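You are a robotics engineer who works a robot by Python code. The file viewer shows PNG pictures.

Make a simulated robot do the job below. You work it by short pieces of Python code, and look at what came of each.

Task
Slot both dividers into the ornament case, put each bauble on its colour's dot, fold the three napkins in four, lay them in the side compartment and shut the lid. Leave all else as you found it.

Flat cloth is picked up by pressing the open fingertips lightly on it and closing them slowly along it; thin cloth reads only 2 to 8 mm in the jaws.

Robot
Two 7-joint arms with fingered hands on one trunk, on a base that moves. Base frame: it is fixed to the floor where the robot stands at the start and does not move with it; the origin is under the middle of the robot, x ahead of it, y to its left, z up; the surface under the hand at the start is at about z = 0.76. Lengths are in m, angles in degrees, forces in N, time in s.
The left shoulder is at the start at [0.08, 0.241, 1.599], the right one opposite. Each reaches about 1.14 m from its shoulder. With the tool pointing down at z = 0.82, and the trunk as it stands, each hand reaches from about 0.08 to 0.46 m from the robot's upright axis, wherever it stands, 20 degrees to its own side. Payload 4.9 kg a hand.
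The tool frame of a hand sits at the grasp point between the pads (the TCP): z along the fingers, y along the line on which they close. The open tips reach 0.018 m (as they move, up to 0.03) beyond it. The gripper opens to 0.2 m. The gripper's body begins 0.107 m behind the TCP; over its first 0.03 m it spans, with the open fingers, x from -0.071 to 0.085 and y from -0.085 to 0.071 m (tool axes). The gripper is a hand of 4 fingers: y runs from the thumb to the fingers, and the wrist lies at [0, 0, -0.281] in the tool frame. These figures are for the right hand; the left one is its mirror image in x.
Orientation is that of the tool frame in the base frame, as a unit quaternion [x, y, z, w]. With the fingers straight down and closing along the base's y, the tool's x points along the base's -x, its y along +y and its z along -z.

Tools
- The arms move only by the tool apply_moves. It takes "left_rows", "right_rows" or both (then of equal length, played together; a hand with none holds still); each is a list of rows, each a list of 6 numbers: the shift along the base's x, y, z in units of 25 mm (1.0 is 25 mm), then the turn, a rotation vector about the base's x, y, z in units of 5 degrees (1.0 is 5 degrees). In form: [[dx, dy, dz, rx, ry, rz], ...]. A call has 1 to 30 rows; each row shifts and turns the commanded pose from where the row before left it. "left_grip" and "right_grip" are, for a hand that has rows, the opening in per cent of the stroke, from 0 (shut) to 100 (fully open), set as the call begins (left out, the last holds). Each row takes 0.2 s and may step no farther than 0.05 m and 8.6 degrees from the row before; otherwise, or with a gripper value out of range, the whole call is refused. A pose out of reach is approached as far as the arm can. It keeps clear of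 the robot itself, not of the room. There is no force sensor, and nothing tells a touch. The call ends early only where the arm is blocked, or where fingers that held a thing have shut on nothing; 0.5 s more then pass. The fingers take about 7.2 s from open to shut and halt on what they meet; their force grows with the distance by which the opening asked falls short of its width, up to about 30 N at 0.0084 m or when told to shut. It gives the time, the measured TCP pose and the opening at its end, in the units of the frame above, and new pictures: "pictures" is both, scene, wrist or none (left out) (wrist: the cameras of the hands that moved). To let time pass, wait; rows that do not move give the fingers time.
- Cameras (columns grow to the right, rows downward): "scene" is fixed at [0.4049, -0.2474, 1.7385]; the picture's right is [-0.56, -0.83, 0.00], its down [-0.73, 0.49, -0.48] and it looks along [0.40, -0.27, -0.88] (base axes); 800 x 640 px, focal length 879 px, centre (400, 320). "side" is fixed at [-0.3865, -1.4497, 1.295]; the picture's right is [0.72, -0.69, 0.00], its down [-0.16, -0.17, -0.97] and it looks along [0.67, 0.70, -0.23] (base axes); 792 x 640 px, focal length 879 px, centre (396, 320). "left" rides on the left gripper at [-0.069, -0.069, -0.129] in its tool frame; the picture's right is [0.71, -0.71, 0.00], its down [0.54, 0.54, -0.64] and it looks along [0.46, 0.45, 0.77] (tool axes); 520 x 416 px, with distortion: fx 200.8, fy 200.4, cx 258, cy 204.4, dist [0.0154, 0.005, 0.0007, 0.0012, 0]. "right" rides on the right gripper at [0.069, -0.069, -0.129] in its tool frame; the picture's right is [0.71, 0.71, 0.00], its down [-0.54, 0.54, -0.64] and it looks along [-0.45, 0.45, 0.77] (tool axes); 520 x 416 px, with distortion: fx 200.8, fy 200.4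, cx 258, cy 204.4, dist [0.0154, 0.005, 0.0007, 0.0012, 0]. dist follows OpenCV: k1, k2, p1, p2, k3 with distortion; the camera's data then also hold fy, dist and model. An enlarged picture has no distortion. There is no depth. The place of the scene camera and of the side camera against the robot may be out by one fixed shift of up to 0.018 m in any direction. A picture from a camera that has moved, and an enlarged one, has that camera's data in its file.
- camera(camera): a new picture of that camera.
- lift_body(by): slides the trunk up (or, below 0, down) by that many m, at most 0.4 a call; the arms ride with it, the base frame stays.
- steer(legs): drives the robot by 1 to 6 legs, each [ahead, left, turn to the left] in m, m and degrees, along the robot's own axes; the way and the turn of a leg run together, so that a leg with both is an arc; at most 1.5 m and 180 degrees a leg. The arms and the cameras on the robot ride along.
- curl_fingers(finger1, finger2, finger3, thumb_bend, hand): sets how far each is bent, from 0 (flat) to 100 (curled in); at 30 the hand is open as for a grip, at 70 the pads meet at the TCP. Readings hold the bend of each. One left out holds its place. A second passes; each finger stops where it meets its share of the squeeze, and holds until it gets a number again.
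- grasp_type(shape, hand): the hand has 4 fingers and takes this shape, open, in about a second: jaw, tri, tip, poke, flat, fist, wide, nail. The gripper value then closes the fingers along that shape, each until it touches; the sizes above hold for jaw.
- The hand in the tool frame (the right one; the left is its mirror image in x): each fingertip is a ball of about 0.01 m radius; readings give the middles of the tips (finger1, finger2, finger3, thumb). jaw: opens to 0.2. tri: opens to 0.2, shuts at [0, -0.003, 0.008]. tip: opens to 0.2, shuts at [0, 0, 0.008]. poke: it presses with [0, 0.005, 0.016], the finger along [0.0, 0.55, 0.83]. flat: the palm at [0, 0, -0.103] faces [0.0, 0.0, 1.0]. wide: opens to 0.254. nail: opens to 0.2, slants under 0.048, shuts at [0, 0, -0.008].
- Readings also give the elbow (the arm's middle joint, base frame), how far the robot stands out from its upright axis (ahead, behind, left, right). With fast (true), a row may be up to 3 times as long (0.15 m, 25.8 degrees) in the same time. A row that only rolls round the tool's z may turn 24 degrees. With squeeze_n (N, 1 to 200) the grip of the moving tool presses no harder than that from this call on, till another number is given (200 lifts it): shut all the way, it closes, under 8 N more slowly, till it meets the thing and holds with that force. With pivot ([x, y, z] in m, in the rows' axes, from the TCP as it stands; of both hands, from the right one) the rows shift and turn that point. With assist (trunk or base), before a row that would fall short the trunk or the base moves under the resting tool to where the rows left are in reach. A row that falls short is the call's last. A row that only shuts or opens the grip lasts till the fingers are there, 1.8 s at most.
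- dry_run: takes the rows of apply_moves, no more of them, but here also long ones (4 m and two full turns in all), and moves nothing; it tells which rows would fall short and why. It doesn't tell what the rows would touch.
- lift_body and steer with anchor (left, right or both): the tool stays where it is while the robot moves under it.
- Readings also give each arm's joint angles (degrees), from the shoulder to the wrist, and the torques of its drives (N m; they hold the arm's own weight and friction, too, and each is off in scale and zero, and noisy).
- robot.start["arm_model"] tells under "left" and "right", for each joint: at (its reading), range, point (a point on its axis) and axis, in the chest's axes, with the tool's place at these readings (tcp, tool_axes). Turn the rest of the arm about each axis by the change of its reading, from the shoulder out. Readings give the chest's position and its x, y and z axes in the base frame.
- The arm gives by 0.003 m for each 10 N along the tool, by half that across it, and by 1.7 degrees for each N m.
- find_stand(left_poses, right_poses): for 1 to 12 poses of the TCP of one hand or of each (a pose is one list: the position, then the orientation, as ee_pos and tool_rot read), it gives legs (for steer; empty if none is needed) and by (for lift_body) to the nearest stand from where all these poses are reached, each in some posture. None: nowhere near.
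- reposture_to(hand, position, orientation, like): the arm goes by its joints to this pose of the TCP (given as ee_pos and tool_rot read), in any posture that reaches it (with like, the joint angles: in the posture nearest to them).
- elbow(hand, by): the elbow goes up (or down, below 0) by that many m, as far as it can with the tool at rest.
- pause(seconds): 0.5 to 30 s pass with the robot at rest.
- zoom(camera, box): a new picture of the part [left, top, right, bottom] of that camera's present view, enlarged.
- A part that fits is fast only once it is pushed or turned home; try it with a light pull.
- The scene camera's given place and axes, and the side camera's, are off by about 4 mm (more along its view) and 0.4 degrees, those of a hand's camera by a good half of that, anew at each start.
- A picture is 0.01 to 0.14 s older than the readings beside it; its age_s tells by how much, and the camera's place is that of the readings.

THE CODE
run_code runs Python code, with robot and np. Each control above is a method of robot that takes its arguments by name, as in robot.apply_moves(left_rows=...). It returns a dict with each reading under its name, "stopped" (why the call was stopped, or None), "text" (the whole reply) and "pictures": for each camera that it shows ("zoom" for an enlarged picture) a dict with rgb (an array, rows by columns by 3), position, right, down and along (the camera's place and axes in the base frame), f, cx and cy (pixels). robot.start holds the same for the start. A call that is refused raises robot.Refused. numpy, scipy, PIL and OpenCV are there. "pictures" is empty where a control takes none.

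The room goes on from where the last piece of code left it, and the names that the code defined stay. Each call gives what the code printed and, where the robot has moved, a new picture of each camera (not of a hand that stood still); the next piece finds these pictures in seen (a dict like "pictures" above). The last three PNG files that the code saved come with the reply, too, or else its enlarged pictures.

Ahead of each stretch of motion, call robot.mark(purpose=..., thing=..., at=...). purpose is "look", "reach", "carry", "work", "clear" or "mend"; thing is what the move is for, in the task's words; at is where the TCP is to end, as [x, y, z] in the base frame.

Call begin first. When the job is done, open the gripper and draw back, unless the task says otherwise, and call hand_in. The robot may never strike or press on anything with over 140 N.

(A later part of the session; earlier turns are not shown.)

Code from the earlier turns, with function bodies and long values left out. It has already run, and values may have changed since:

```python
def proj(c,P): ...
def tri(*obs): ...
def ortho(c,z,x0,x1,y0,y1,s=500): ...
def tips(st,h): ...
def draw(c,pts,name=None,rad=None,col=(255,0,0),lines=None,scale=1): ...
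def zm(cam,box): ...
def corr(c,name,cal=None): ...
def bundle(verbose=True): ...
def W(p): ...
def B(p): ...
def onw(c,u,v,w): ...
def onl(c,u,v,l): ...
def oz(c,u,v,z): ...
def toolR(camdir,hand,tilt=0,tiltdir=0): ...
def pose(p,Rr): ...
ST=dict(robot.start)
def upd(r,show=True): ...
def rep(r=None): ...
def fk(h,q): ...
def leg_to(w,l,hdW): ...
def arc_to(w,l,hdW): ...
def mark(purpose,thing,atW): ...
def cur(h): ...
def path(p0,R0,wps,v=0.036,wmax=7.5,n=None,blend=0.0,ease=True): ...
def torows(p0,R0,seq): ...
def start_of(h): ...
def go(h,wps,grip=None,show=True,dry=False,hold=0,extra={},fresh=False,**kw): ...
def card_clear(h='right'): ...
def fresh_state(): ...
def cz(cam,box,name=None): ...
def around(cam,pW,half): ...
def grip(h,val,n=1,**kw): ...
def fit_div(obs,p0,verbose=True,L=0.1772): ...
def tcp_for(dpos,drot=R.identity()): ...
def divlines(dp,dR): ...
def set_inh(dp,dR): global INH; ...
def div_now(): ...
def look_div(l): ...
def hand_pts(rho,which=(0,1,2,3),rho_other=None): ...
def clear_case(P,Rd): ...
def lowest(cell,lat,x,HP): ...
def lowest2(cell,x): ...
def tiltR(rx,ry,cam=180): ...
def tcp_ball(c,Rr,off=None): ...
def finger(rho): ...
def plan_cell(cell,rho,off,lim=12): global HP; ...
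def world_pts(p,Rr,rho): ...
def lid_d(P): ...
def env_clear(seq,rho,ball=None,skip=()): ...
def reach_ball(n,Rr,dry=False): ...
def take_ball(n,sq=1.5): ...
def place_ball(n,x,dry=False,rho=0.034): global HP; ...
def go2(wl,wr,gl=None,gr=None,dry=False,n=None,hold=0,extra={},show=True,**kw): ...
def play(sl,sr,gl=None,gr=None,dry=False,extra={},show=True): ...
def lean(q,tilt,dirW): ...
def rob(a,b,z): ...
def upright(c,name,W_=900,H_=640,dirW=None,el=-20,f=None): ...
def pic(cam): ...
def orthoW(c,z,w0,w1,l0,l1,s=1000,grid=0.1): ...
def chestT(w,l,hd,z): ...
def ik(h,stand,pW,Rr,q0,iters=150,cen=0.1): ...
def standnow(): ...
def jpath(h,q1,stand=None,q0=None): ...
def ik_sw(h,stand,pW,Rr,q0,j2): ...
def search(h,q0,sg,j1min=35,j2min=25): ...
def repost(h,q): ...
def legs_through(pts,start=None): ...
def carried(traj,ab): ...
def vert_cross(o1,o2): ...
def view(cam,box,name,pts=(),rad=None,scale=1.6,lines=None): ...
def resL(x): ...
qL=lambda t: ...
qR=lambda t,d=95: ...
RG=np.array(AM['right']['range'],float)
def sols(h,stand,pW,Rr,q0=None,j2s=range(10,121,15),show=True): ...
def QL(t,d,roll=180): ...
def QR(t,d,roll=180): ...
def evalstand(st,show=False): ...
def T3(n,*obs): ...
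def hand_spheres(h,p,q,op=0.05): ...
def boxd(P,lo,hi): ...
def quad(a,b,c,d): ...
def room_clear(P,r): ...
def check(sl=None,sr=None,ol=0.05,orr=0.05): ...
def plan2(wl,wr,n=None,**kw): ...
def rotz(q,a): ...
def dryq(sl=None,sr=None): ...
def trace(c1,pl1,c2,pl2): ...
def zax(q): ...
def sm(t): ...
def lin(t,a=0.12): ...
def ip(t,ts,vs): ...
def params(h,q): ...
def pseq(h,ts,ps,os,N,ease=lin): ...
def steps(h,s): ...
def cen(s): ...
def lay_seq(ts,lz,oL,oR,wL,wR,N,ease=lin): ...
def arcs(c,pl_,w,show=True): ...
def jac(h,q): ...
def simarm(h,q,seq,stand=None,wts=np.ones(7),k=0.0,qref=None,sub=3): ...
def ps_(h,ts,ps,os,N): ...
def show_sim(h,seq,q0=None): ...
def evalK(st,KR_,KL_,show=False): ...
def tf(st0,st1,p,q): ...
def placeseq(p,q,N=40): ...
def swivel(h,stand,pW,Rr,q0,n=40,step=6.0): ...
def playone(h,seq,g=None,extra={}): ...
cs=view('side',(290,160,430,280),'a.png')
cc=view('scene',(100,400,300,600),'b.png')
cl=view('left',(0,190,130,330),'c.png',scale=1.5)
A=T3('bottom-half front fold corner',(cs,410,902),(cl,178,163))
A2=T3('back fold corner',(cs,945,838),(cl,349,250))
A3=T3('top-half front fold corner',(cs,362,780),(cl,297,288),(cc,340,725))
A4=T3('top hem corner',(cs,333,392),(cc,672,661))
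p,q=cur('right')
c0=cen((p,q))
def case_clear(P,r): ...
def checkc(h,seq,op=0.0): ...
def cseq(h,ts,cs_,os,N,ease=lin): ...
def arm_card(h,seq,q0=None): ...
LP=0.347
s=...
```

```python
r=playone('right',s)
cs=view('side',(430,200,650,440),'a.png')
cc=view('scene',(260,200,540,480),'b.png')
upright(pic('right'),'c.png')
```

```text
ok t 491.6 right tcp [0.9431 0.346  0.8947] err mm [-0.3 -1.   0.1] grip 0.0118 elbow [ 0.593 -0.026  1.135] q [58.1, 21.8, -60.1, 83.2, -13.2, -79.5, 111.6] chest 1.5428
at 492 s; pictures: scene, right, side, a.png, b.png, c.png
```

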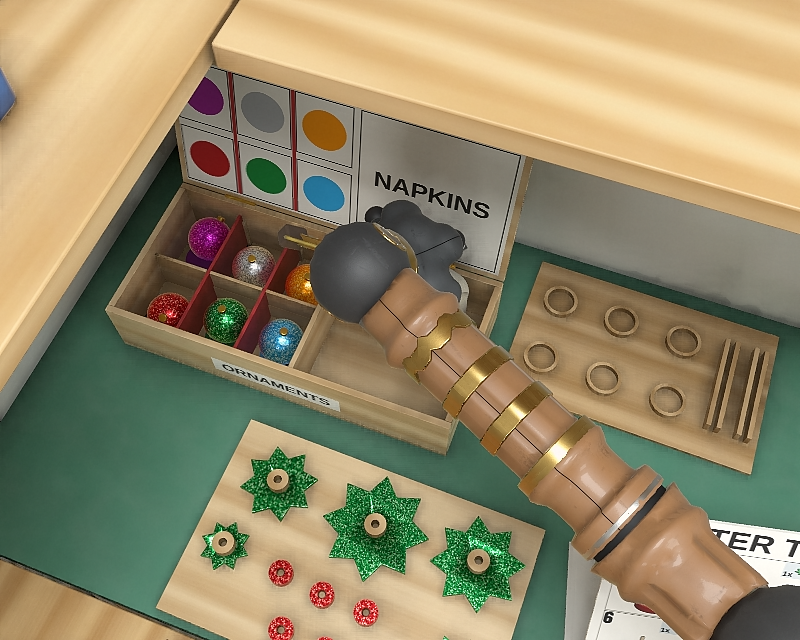

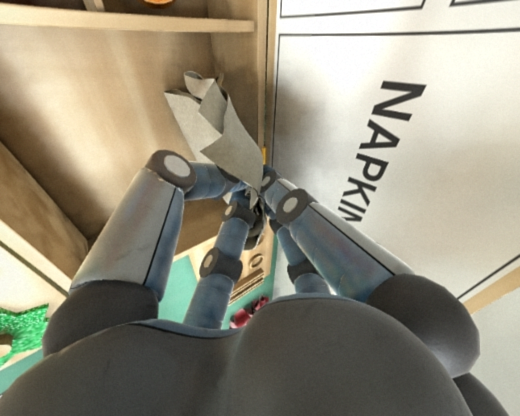

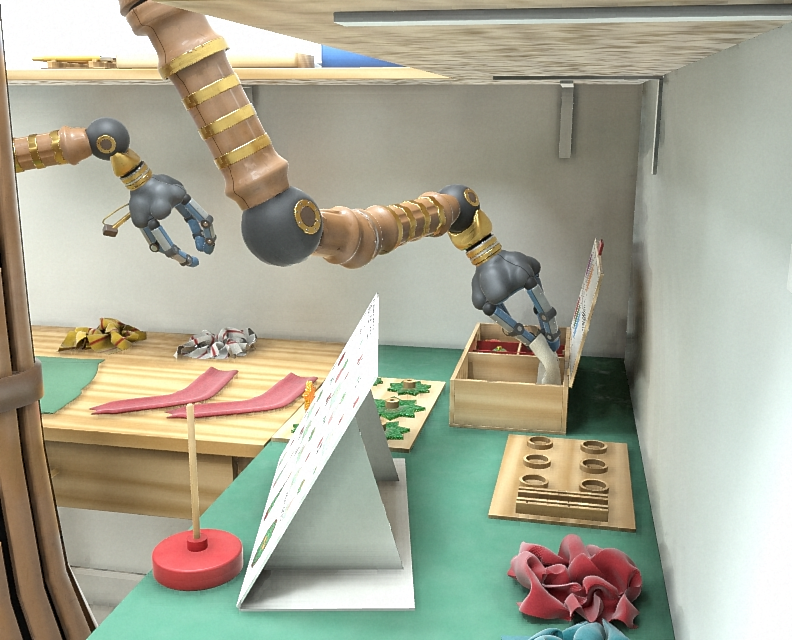

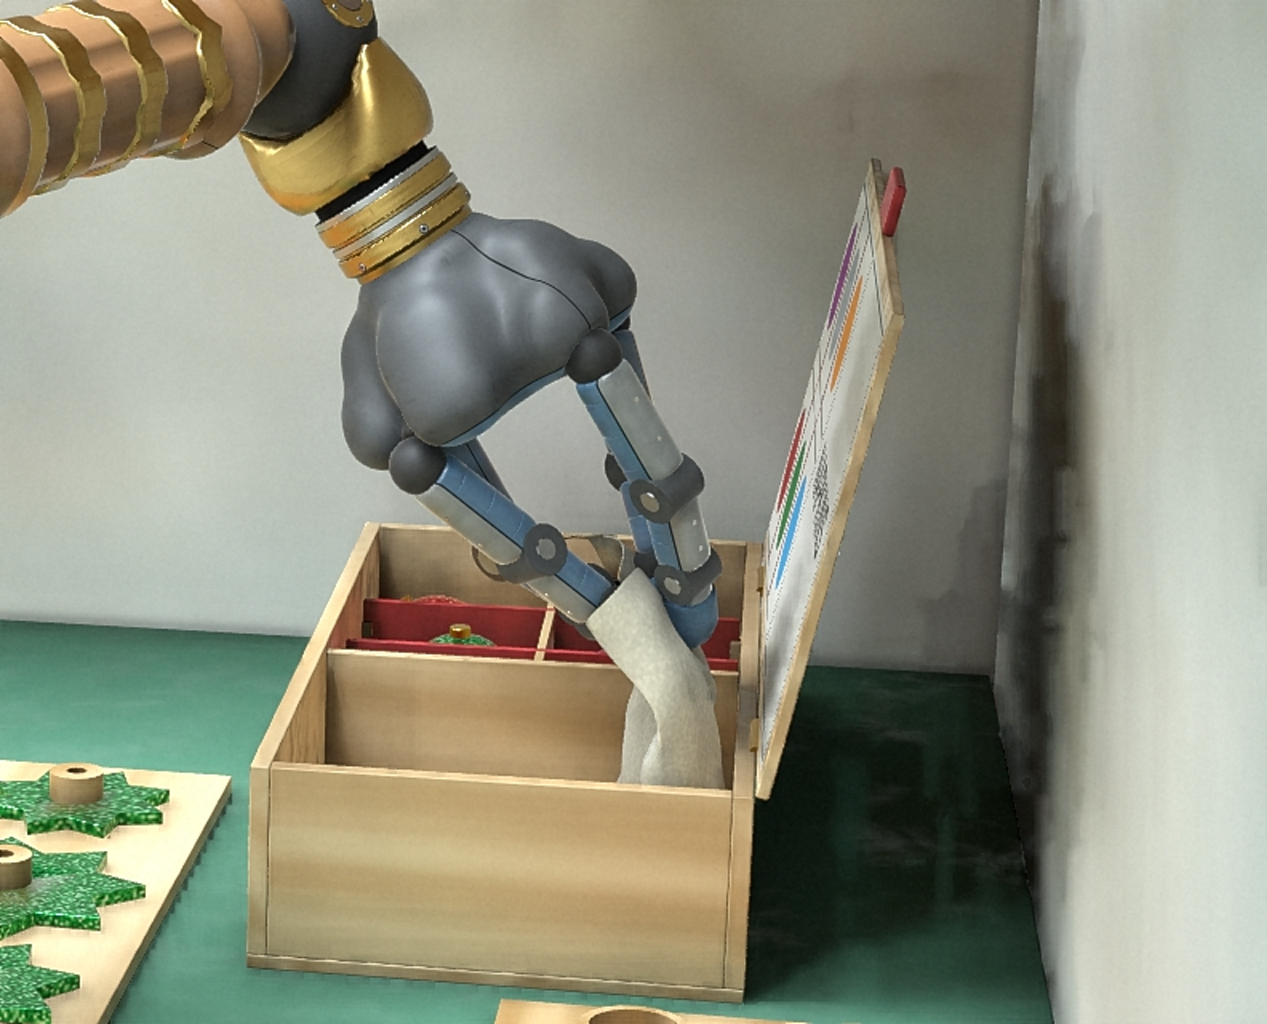

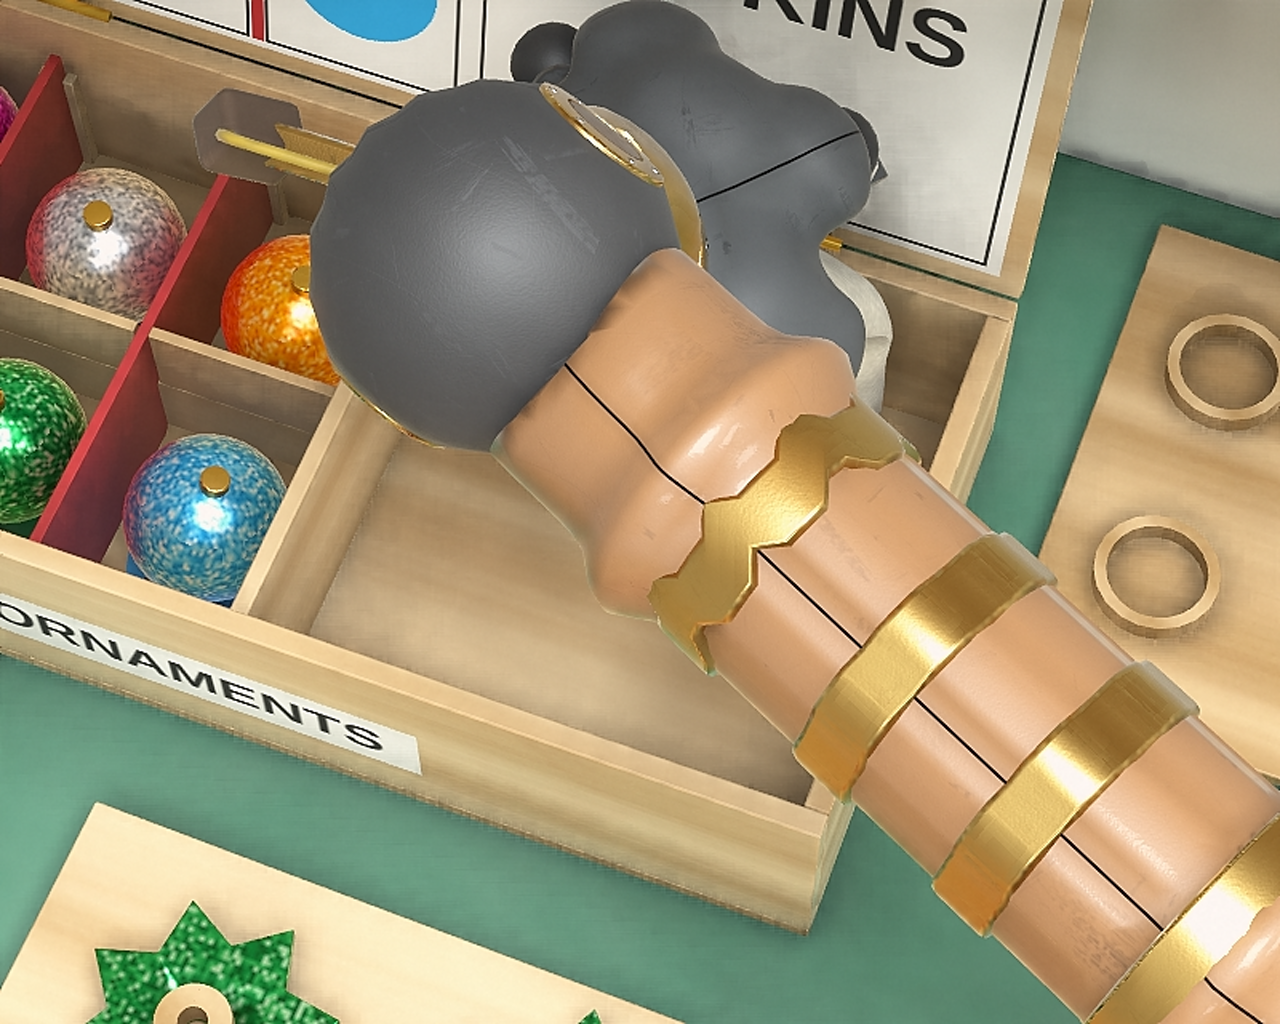

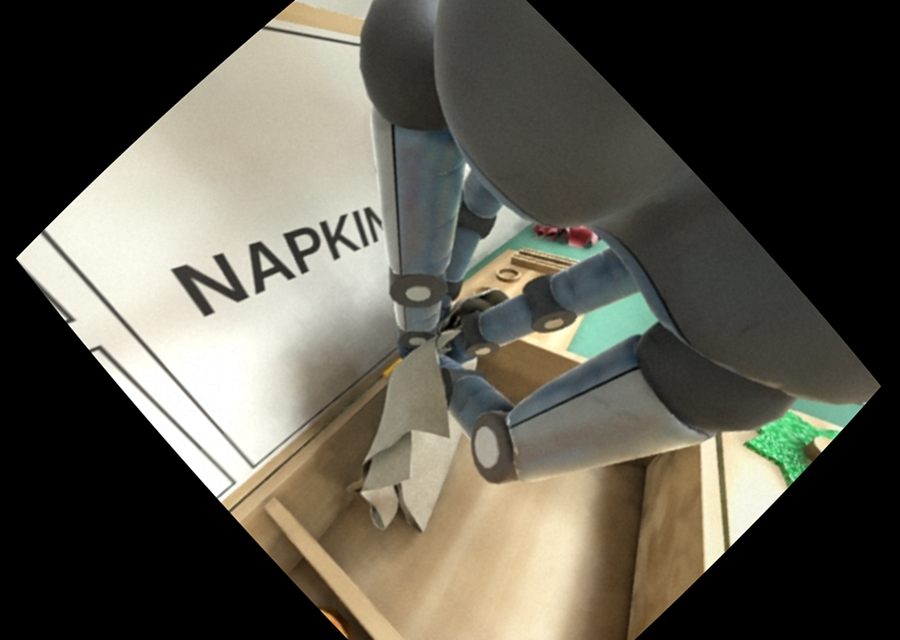

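```python
cr=pic('right')
for z in (0.768,0.775,0.785): print(oz(cr,165,94,z).round(3),oz(cr,186,71,z).round(3))
print(oz(cr,211,32,0.8445),oz(cr,254,24,0.8445))
c=view('right',(130,30,290,190),'a.png',scale=1.6)
```

```text
[0.922 0.401 0.768] [0.947 0.418 0.768]
[0.921 0.402 0.775] [0.945 0.419 0.775]
[0.918 0.404 0.785] [0.942 0.42  0.785]
[0.9427 0.4464 0.8445] [0.9759 0.4506 0.8445]
at 492 s; pictures: a.png
```

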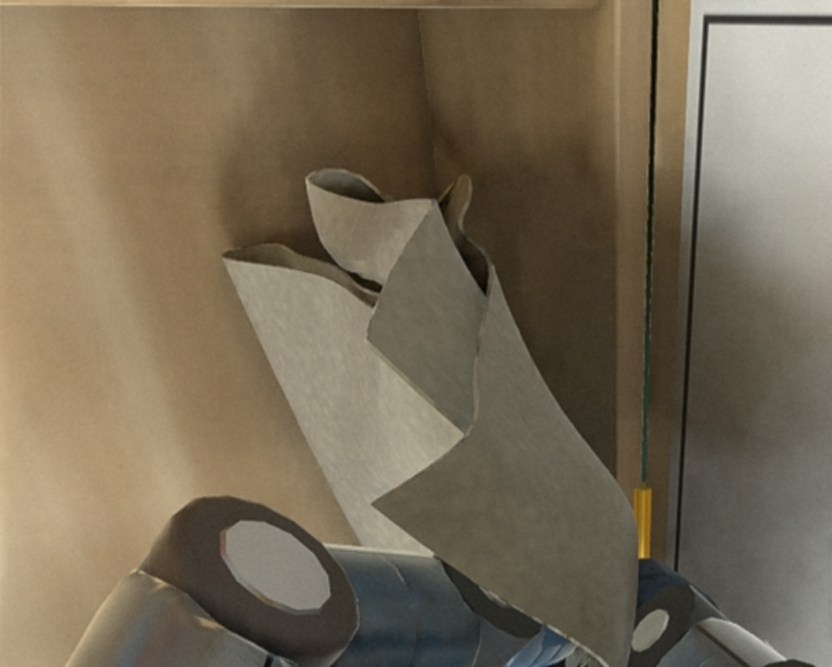

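```python
s=cseq('right',[0,0.15,0.35,0.55,0.78,1],[(0.957,LP,0.880),(0.932,LP,0.875),(0.908,LP,0.862),(0.892,LP,0.836),(0.874,LP,0.81)],[(41,0,90),(40,0,90),(38,0,90),(32,0,90),(22,0,90)],18)
print(steps('right',s));checkc('right',s,0.005);qa=show_sim('right',s);arm_card('right',s)
r=playone('right',s[:14]);Srest=s[14:]
c=view('right',(60,0,330,270),'a.png',scale=2)
cs=view('side',(430,200,650,440),'b.png')
```

```text
(np.float64(0.01), np.float64(3.0))
case: {'front': (0.007, 17), 'back': (0.029, 3), 'side': (0.028, 15), 'part': (0.048, 17), 'floor': (0.031, 17), 'lid': (0.017, 2)}
right end [ 55.  20. -59.  76.  -3. -79. 112.] elbow [ 0.58 -0.02  1.13] min margin [ 49.  83.  85.  65. 144.  36.  56.] J2 range 17.0 23.0
arm-card 0.047 arm-shelf 0.138
ok t 495.6 right tcp [0.8842 0.3467 0.8398] err mm [-1.  -0.3  1.1] grip 0.0118 elbow [ 0.559 -0.028  1.122] q [57.6, 17.1, -60.8, 81.6, -13.6, -77.8, 113.5] chest 1.5429
at 497 s; pictures: scene, right, side, a.png, b.png
```

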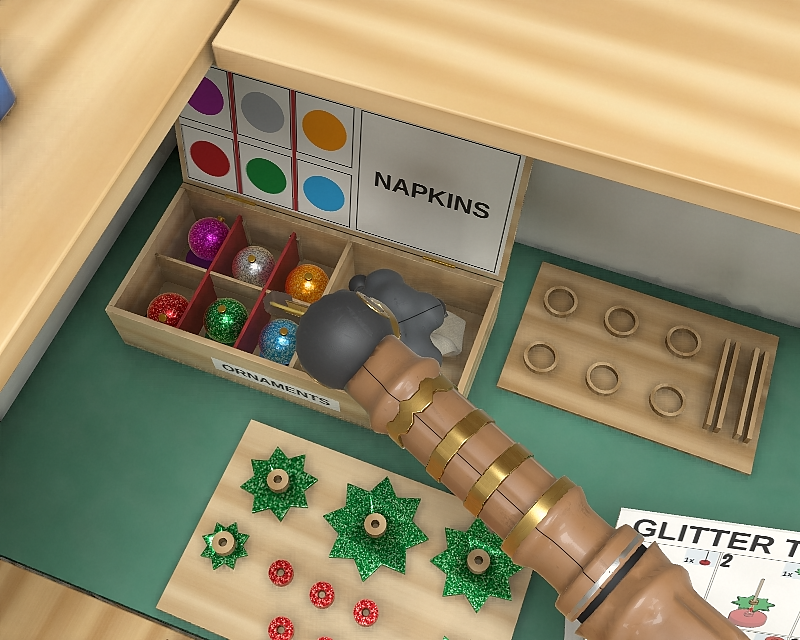

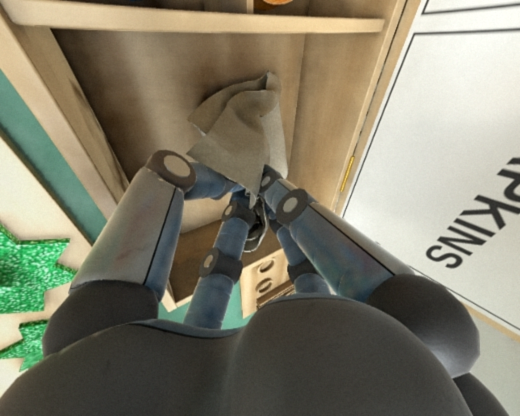

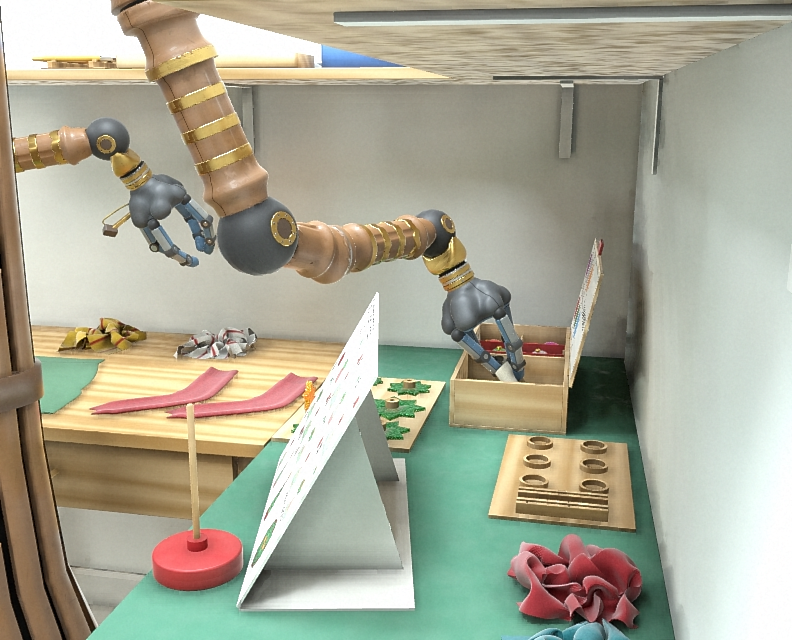

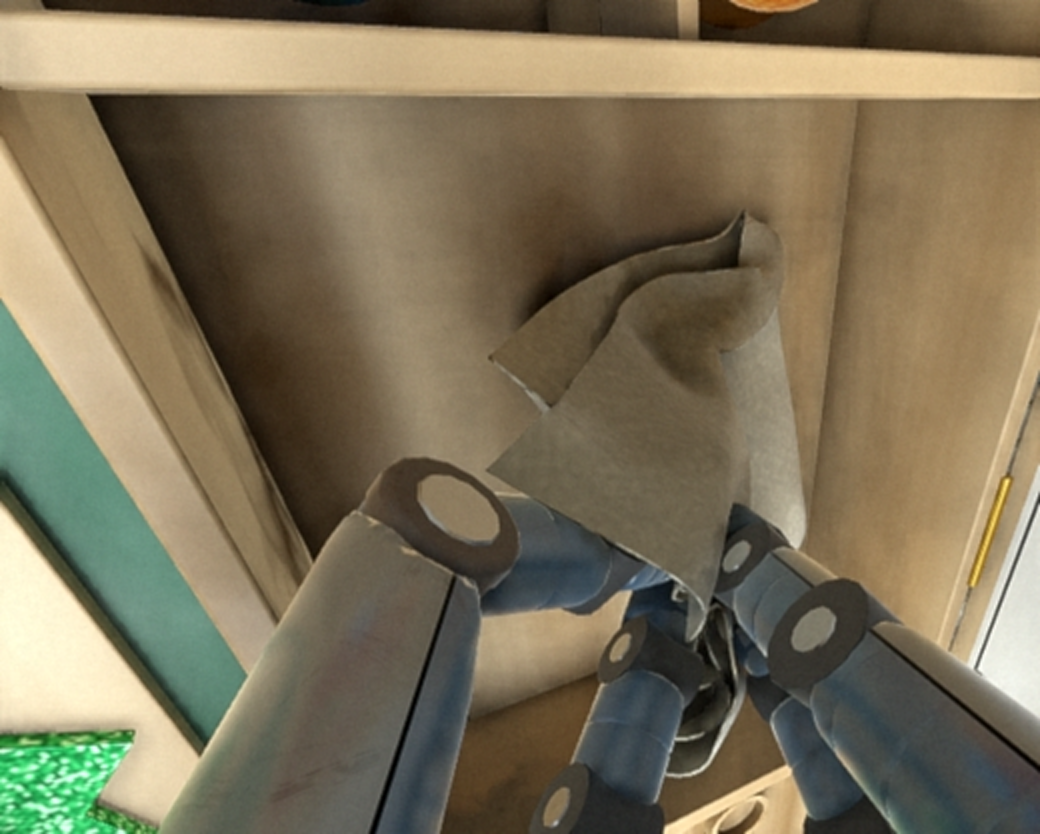

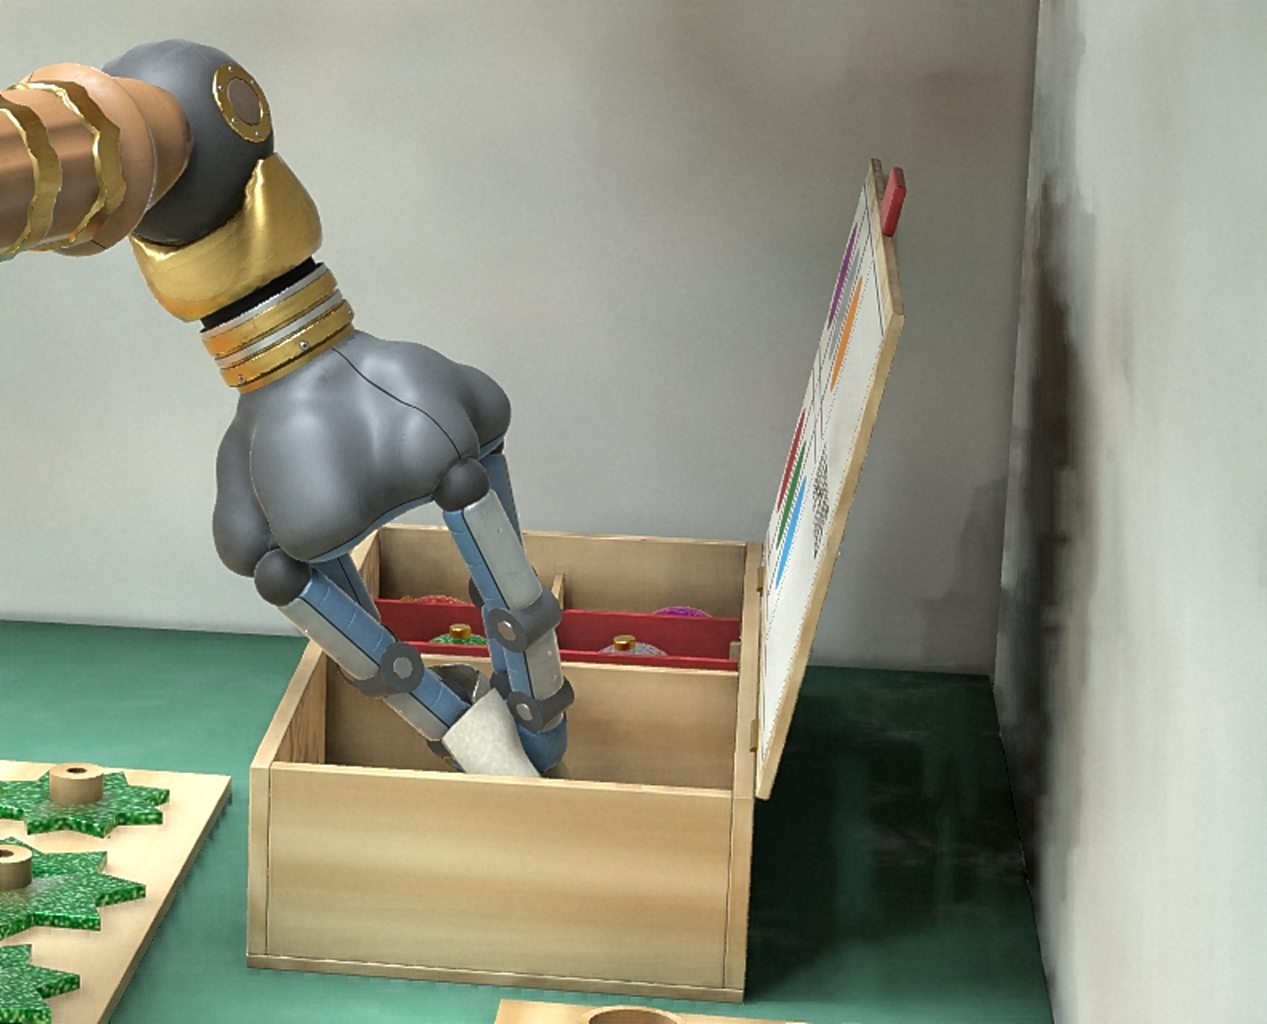

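```python
print(oz(c,745,215,0.772),oz(c,805,520,0.772),oz(c,850,150,0.766))
r=playone('right',Srest)
c=view('right',(60,0,330,270),'a.png',scale=2)
cc=view('scene',(280,220,520,460),'b.png')
```

```text
[0.9369 0.4209 0.772 ] [0.9716 0.3107 0.772 ] [0.9785 0.4345 0.766 ]
ok t 497.9 right tcp [0.8709 0.3462 0.8179] err mm [-0.1 -0.8  0.5] grip 0.0118 elbow [ 0.576 -0.023  1.128] q [56.5, 19.6, -59.7, 78.5, -3.6, -79.4, 111.7] chest 1.5425
at 499 s; pictures: scene, right, side, a.png, b.png
```

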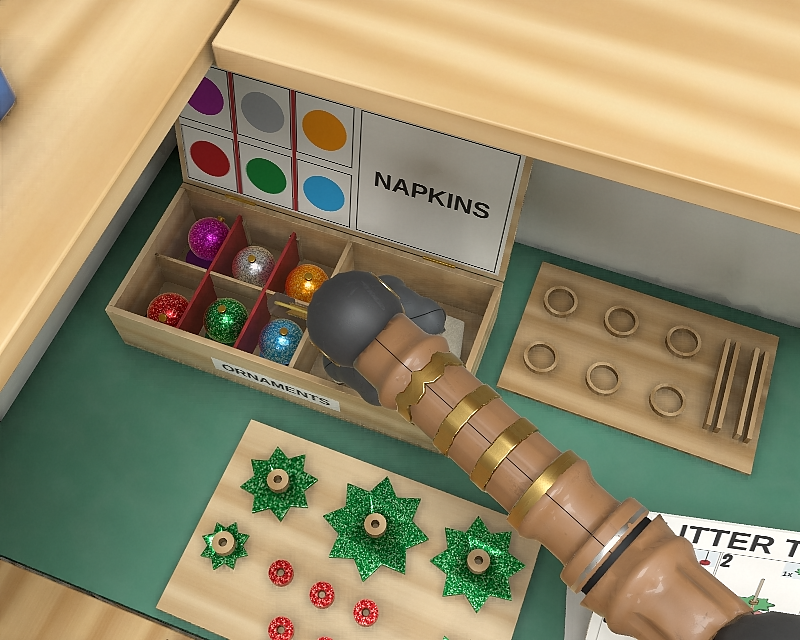

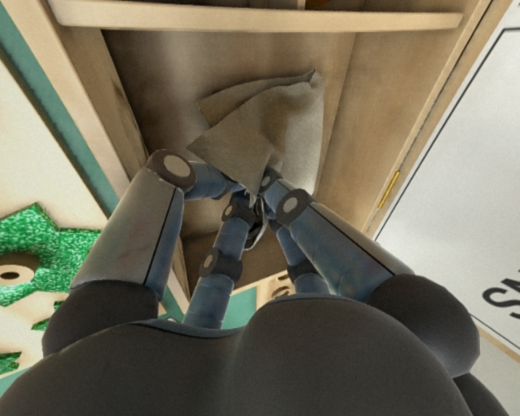

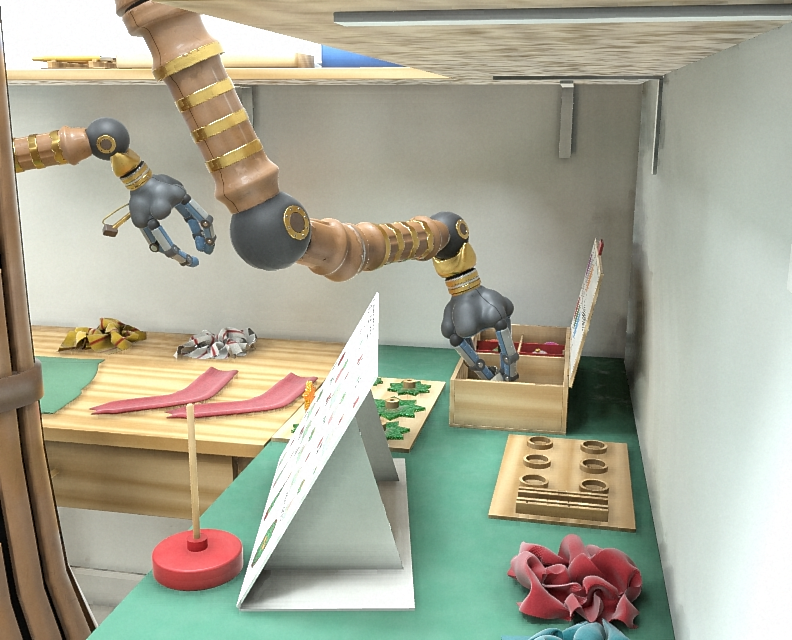

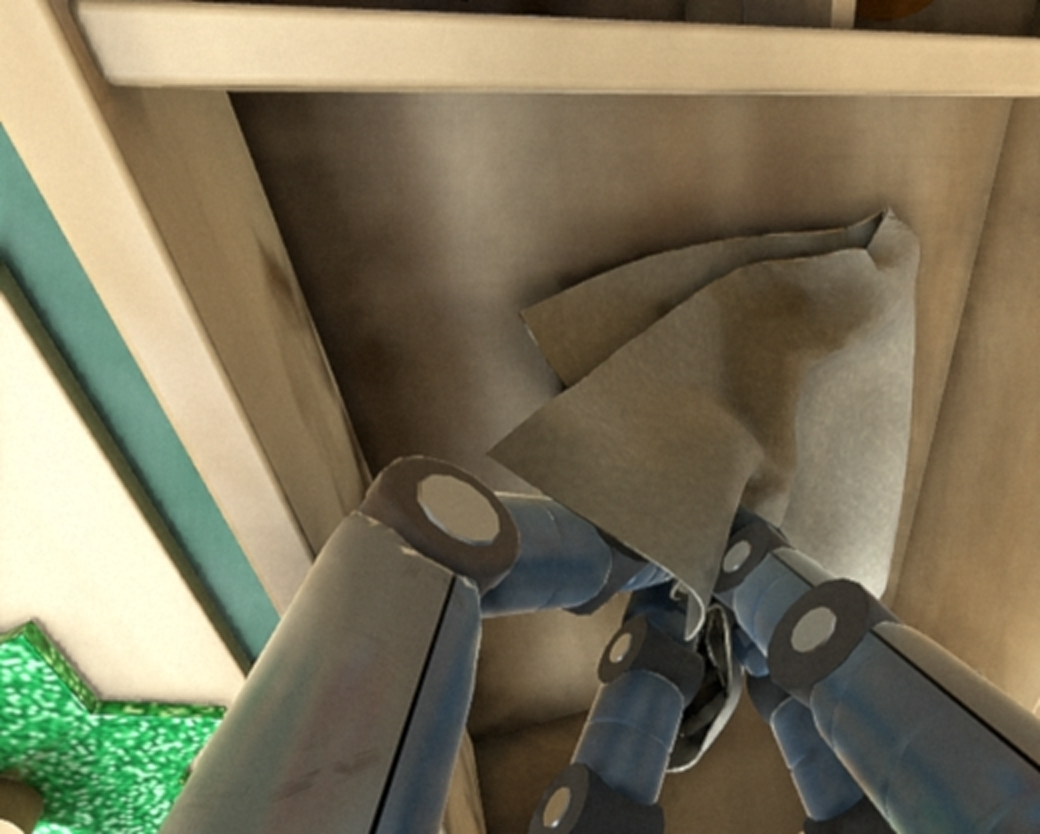

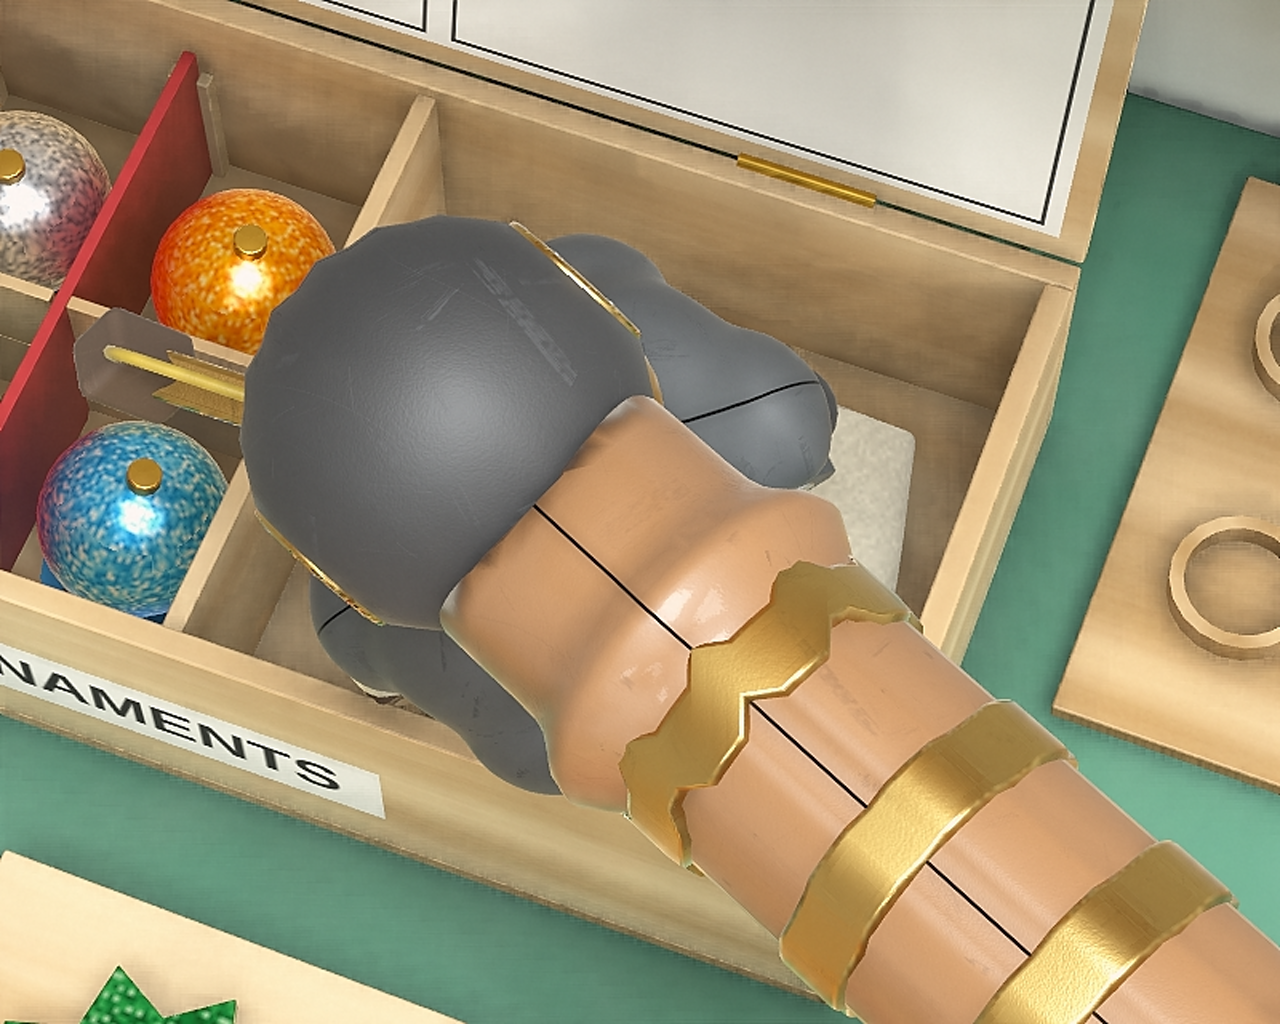

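```python
s=cseq('right',[0,0.3,0.5,0.7,0.85,1],[(0.873,LP,0.813),(0.866,LP,0.832),(0.850,LP,0.865),(0.825,LP,0.905),(0.785,LP,0.96)],[(22,0,90),(22,0,90),(22,0,90),(26,0,90),(32,5,90)],16)
ops=[min(0.03,0.0056*(i+1)) for i in range(16)]
print(steps('right',s));checkc('right',s,ops);arm_card('right',s)
mark('clear','cream napkin',(0.78,LP,0.967))
r=playone('right',s,g=15)
c=view('right',(60,0,460,330),'a.png',scale=2)
cc=view('scene',(280,220,520,460),'b.png')
```

```text
(np.float64(0.03), np.float64(3.4))
case: {'front': (0.001, 5), 'side': (0.023, 4), 'part': (0.043, 5), 'floor': (0.03, 3)}
arm-card 0.047 arm-shelf 0.086
ok t 504.5 right tcp [0.7805 0.3457 0.9668] err mm [-0.3 -0.9  0. ] grip 0.0293 elbow [ 0.477 -0.041  1.1  ] q [63.1, 6.2, -65.8, 108.1, -22.2, -93.9, 101.7] chest 1.5424
at 504 s; pictures: scene, right, side, a.png, b.png
```

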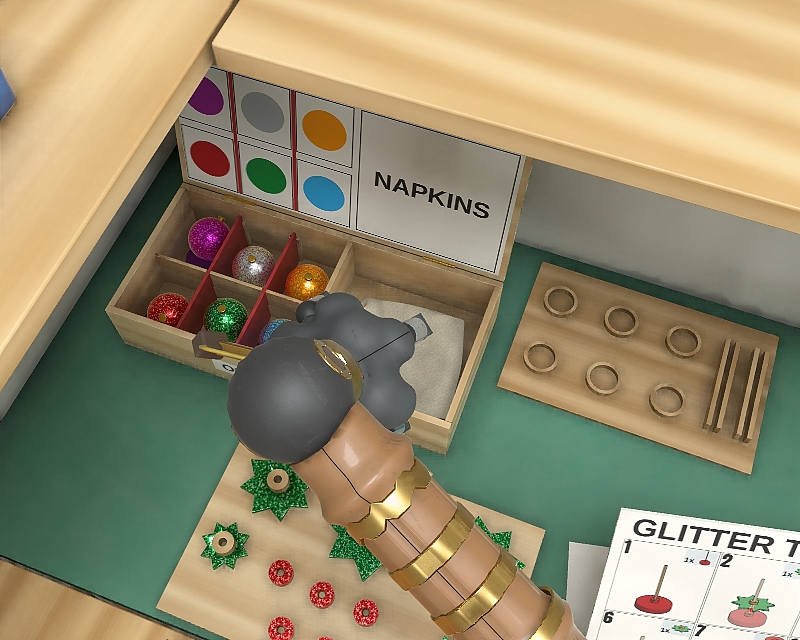

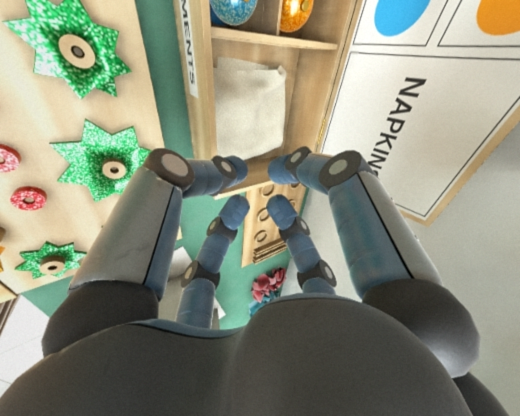

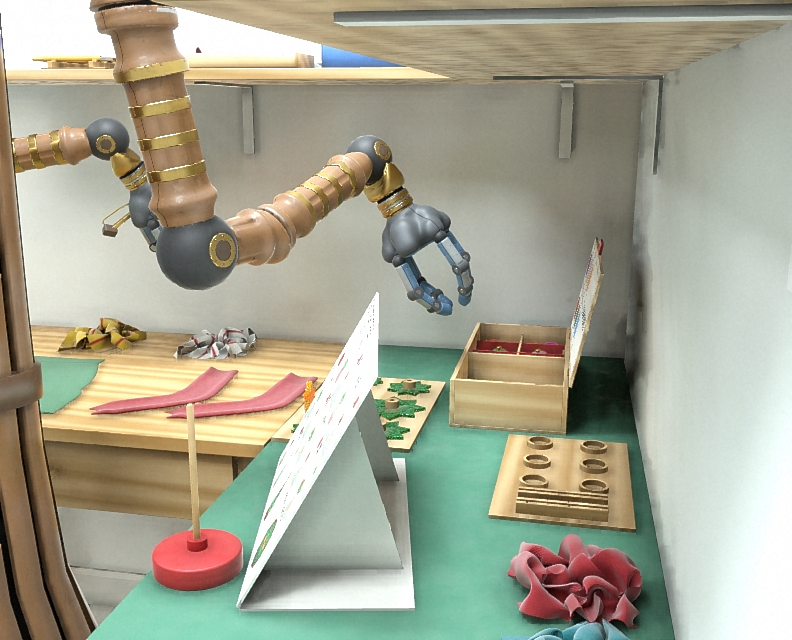

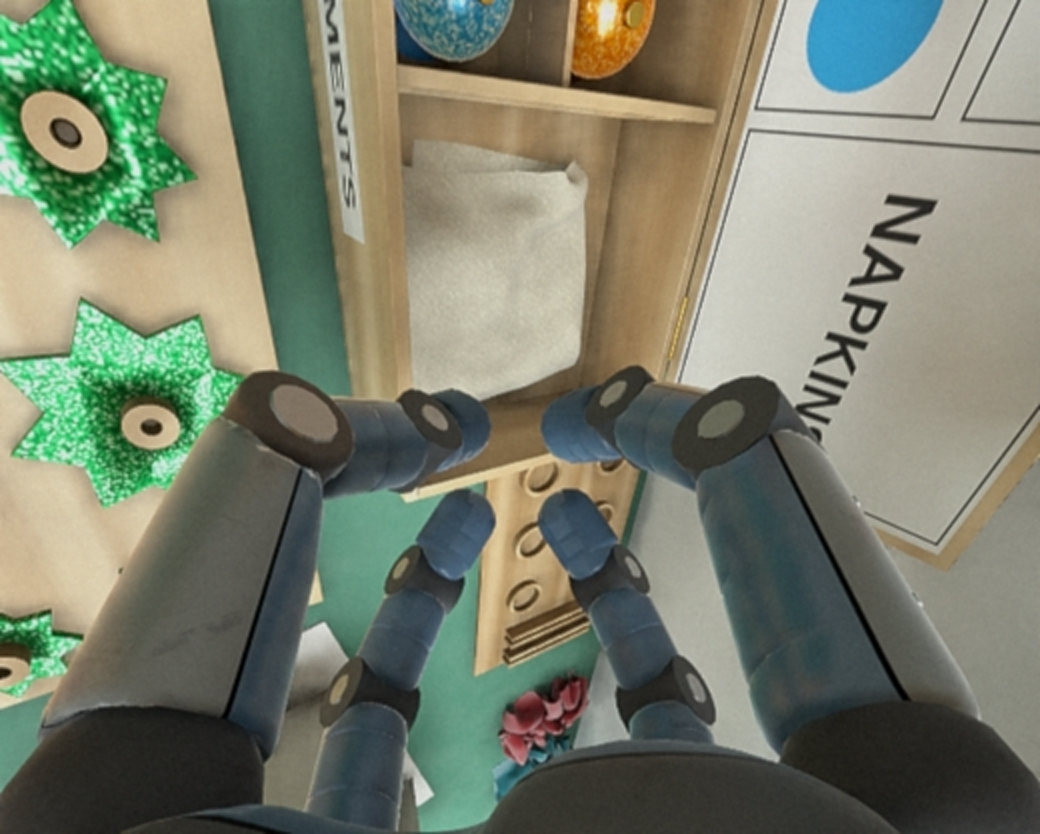

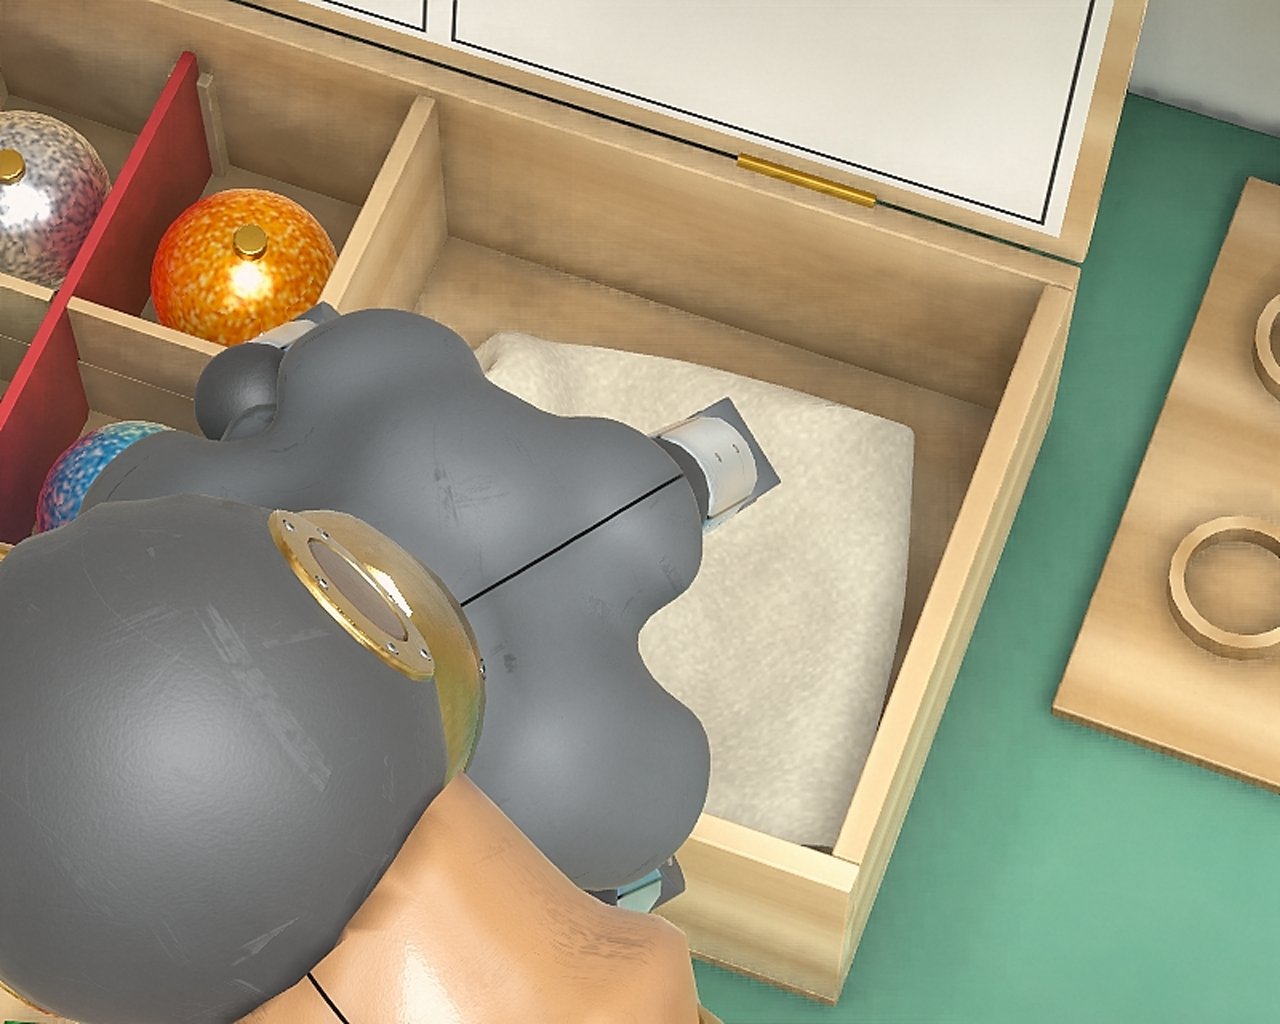

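```python
cs=view('side',(480,510,680,640),'a.png')
import glob,os;print(sorted(glob.glob('*.png'),key=os.path.getmtime)[-12:])
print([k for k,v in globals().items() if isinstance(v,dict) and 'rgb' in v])
```

```text
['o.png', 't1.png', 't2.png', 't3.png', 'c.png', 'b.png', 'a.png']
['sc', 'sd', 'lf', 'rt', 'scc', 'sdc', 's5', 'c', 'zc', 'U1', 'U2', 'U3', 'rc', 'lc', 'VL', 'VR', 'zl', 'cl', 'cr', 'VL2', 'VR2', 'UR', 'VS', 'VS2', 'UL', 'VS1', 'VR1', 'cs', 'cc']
at 504 s; pictures: a.png
```

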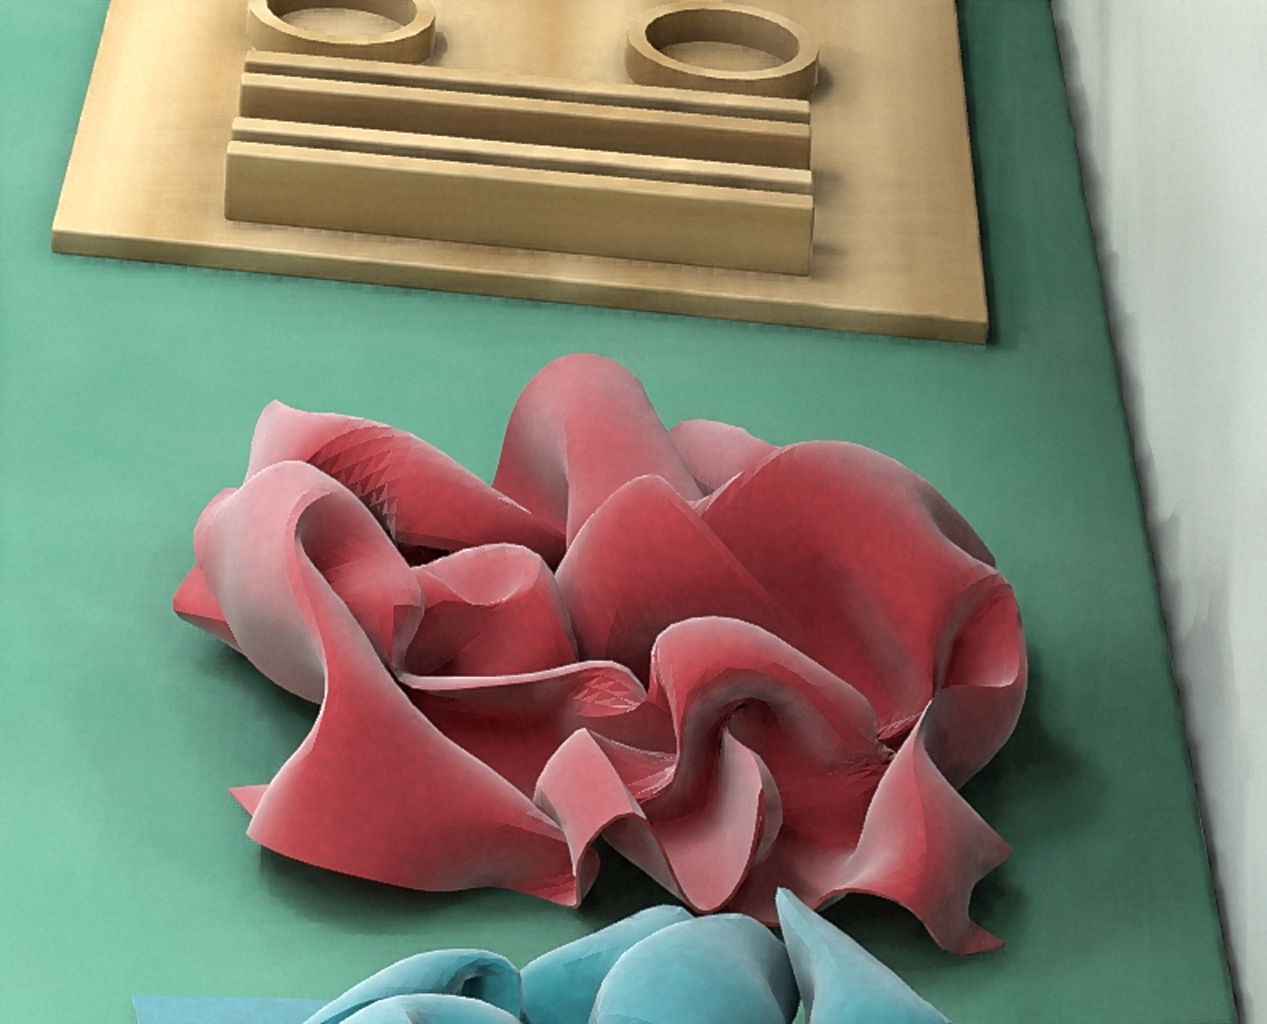

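```python
s=cseq('right',[0,0.5,1],[(0.73,0.34,1.04),(0.68,0.33,1.10)],[(42,18,90),(50,32,90)],8)
print(steps('right',s));checkc('right',s,0.05);check(None,s,0.035,0.05);qa=show_sim('right',s);arm_card('right',s)
PS=(0.22,-0.88,46)
legs,traj=legs_through([(0.10,-0.48,55),PS]);print(legs)
for nm,pt in (('leg',(0.535,-0.58)),('deskleg',(0.44,0.16))): print(nm,np.linalg.norm(traj[:,:2]-pt,axis=1).min())
for t in traj[::2]:
    a=tf(standnow(),(*t,standnow()[3]),*s[-1]);b=tf(standnow(),(*t,standnow()[3]),*cur('left'))
    ra=room_clear(*hand_spheres('right',*a,0.056));rb=room_clear(*hand_spheres('left',*b,0.035))
    print(t.round(2),a[0].round(2),b[0].round(2),round(min(ra.values()),3),round(min(rb.values()),3))
for z in (1.393,1.543):
    st=(*PS,z);p,q=tf(standnow(),st,*s[-1]);o=params('right',q);print(p,o)
    s2=pseq('right',[0,0.6,0.8,1],[p,(0.92,-0.50,0.92),(0.95,-0.465,0.86),(0.95,-0.465,0.783)],[o,(15,50,90),(0.01,50,90),(0.01,50,90)],24)
    Qs,e=simarm('right',qa,s2,stand=st);m=np.minimum(Qs-RG[:,0],RG[:,1]-Qs);print(Qs[-1].round(0),e.round(2),m.min(0).round(0))
```

```text
(np.float64(0.029), np.float64(4.7))
case: {}
clear: {}
right end [ 52. -24. -49. 136. -34. -70.  60.] elbow [ 0.25 -0.08  1.12] min margin [ 41.  42.  80.  11. 127.  22.  72.] J2 range -24.0 5.0
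arm-card 0.154 arm-shelf 0.082
[[-0.4033929754521055, -0.17186851268138195, -8.637328662251953], [-0.23255946380639436, -0.34738326708956074, -9.0]]
leg 0.37990434128887735
deskleg 0.37871324388900024
[ 0.16 -0.09 62.77] [0.68 0.28 1.11] [0.22 0.49 1.  ] 0.128 0.346
[ 0.15 -0.18 61.05] [0.68 0.17 1.11] [0.23 0.4  1.  ] 0.064 0.339
[ 0.14 -0.26 59.32] [0.68 0.07 1.11] [0.24 0.31 1.  ] 0.051 0.334
[ 0.12 -0.35 57.59] [ 0.68 -0.03  1.11] [0.24 0.22 1.  ] 0.067 0.331
[ 0.11 -0.44 55.86] [ 0.67 -0.14  1.11] [0.24 0.13 1.  ] 0.089 0.33
[ 0.11 -0.52 54.1 ] [ 0.69 -0.24  1.11] [0.27 0.04 1.  ] 0.095 0.314
[ 0.14 -0.6  52.3 ] [ 0.72 -0.33  1.11] [ 0.31 -0.04  1.  ] 0.087 0.285
[ 0.17 -0.68 50.5 ] [ 0.76 -0.43  1.11] [ 0.35 -0.13  1.  ] 0.079 0.213
[ 0.19 -0.76 48.7 ] [ 0.79 -0.53  1.11] [ 0.39 -0.21  1.  ] 0.063 0.141
[ 0.21 -0.84 46.9 ] [ 0.81 -0.63  1.11] [ 0.43 -0.3   1.  ] 0.056 0.101
[ 0.8254 -0.6816  0.9557] (np.float64(49.999999999999986), np.float64(14.36267133774806), np.float64(90.00000000000001))
[ 22.  45. -48.  56.  32. -90.  58.] [ 0.74 -0.82  1.1 ] [ 51.  43.  90.  11. 131.  13. 109.]
[ 0.8254 -0.6816  1.1057] (np.float64(49.999999999999986), np.float64(14.36267133774806), np.float64(90.00000000000001))
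[  0.  55. -43.   3.  42. -57.  43.] [ 0.7  -0.69  1.32] [ 53.  42.  92.   1. 122.  30. 113.]
at 504 s; pictures: none, as the robot has not moved
```

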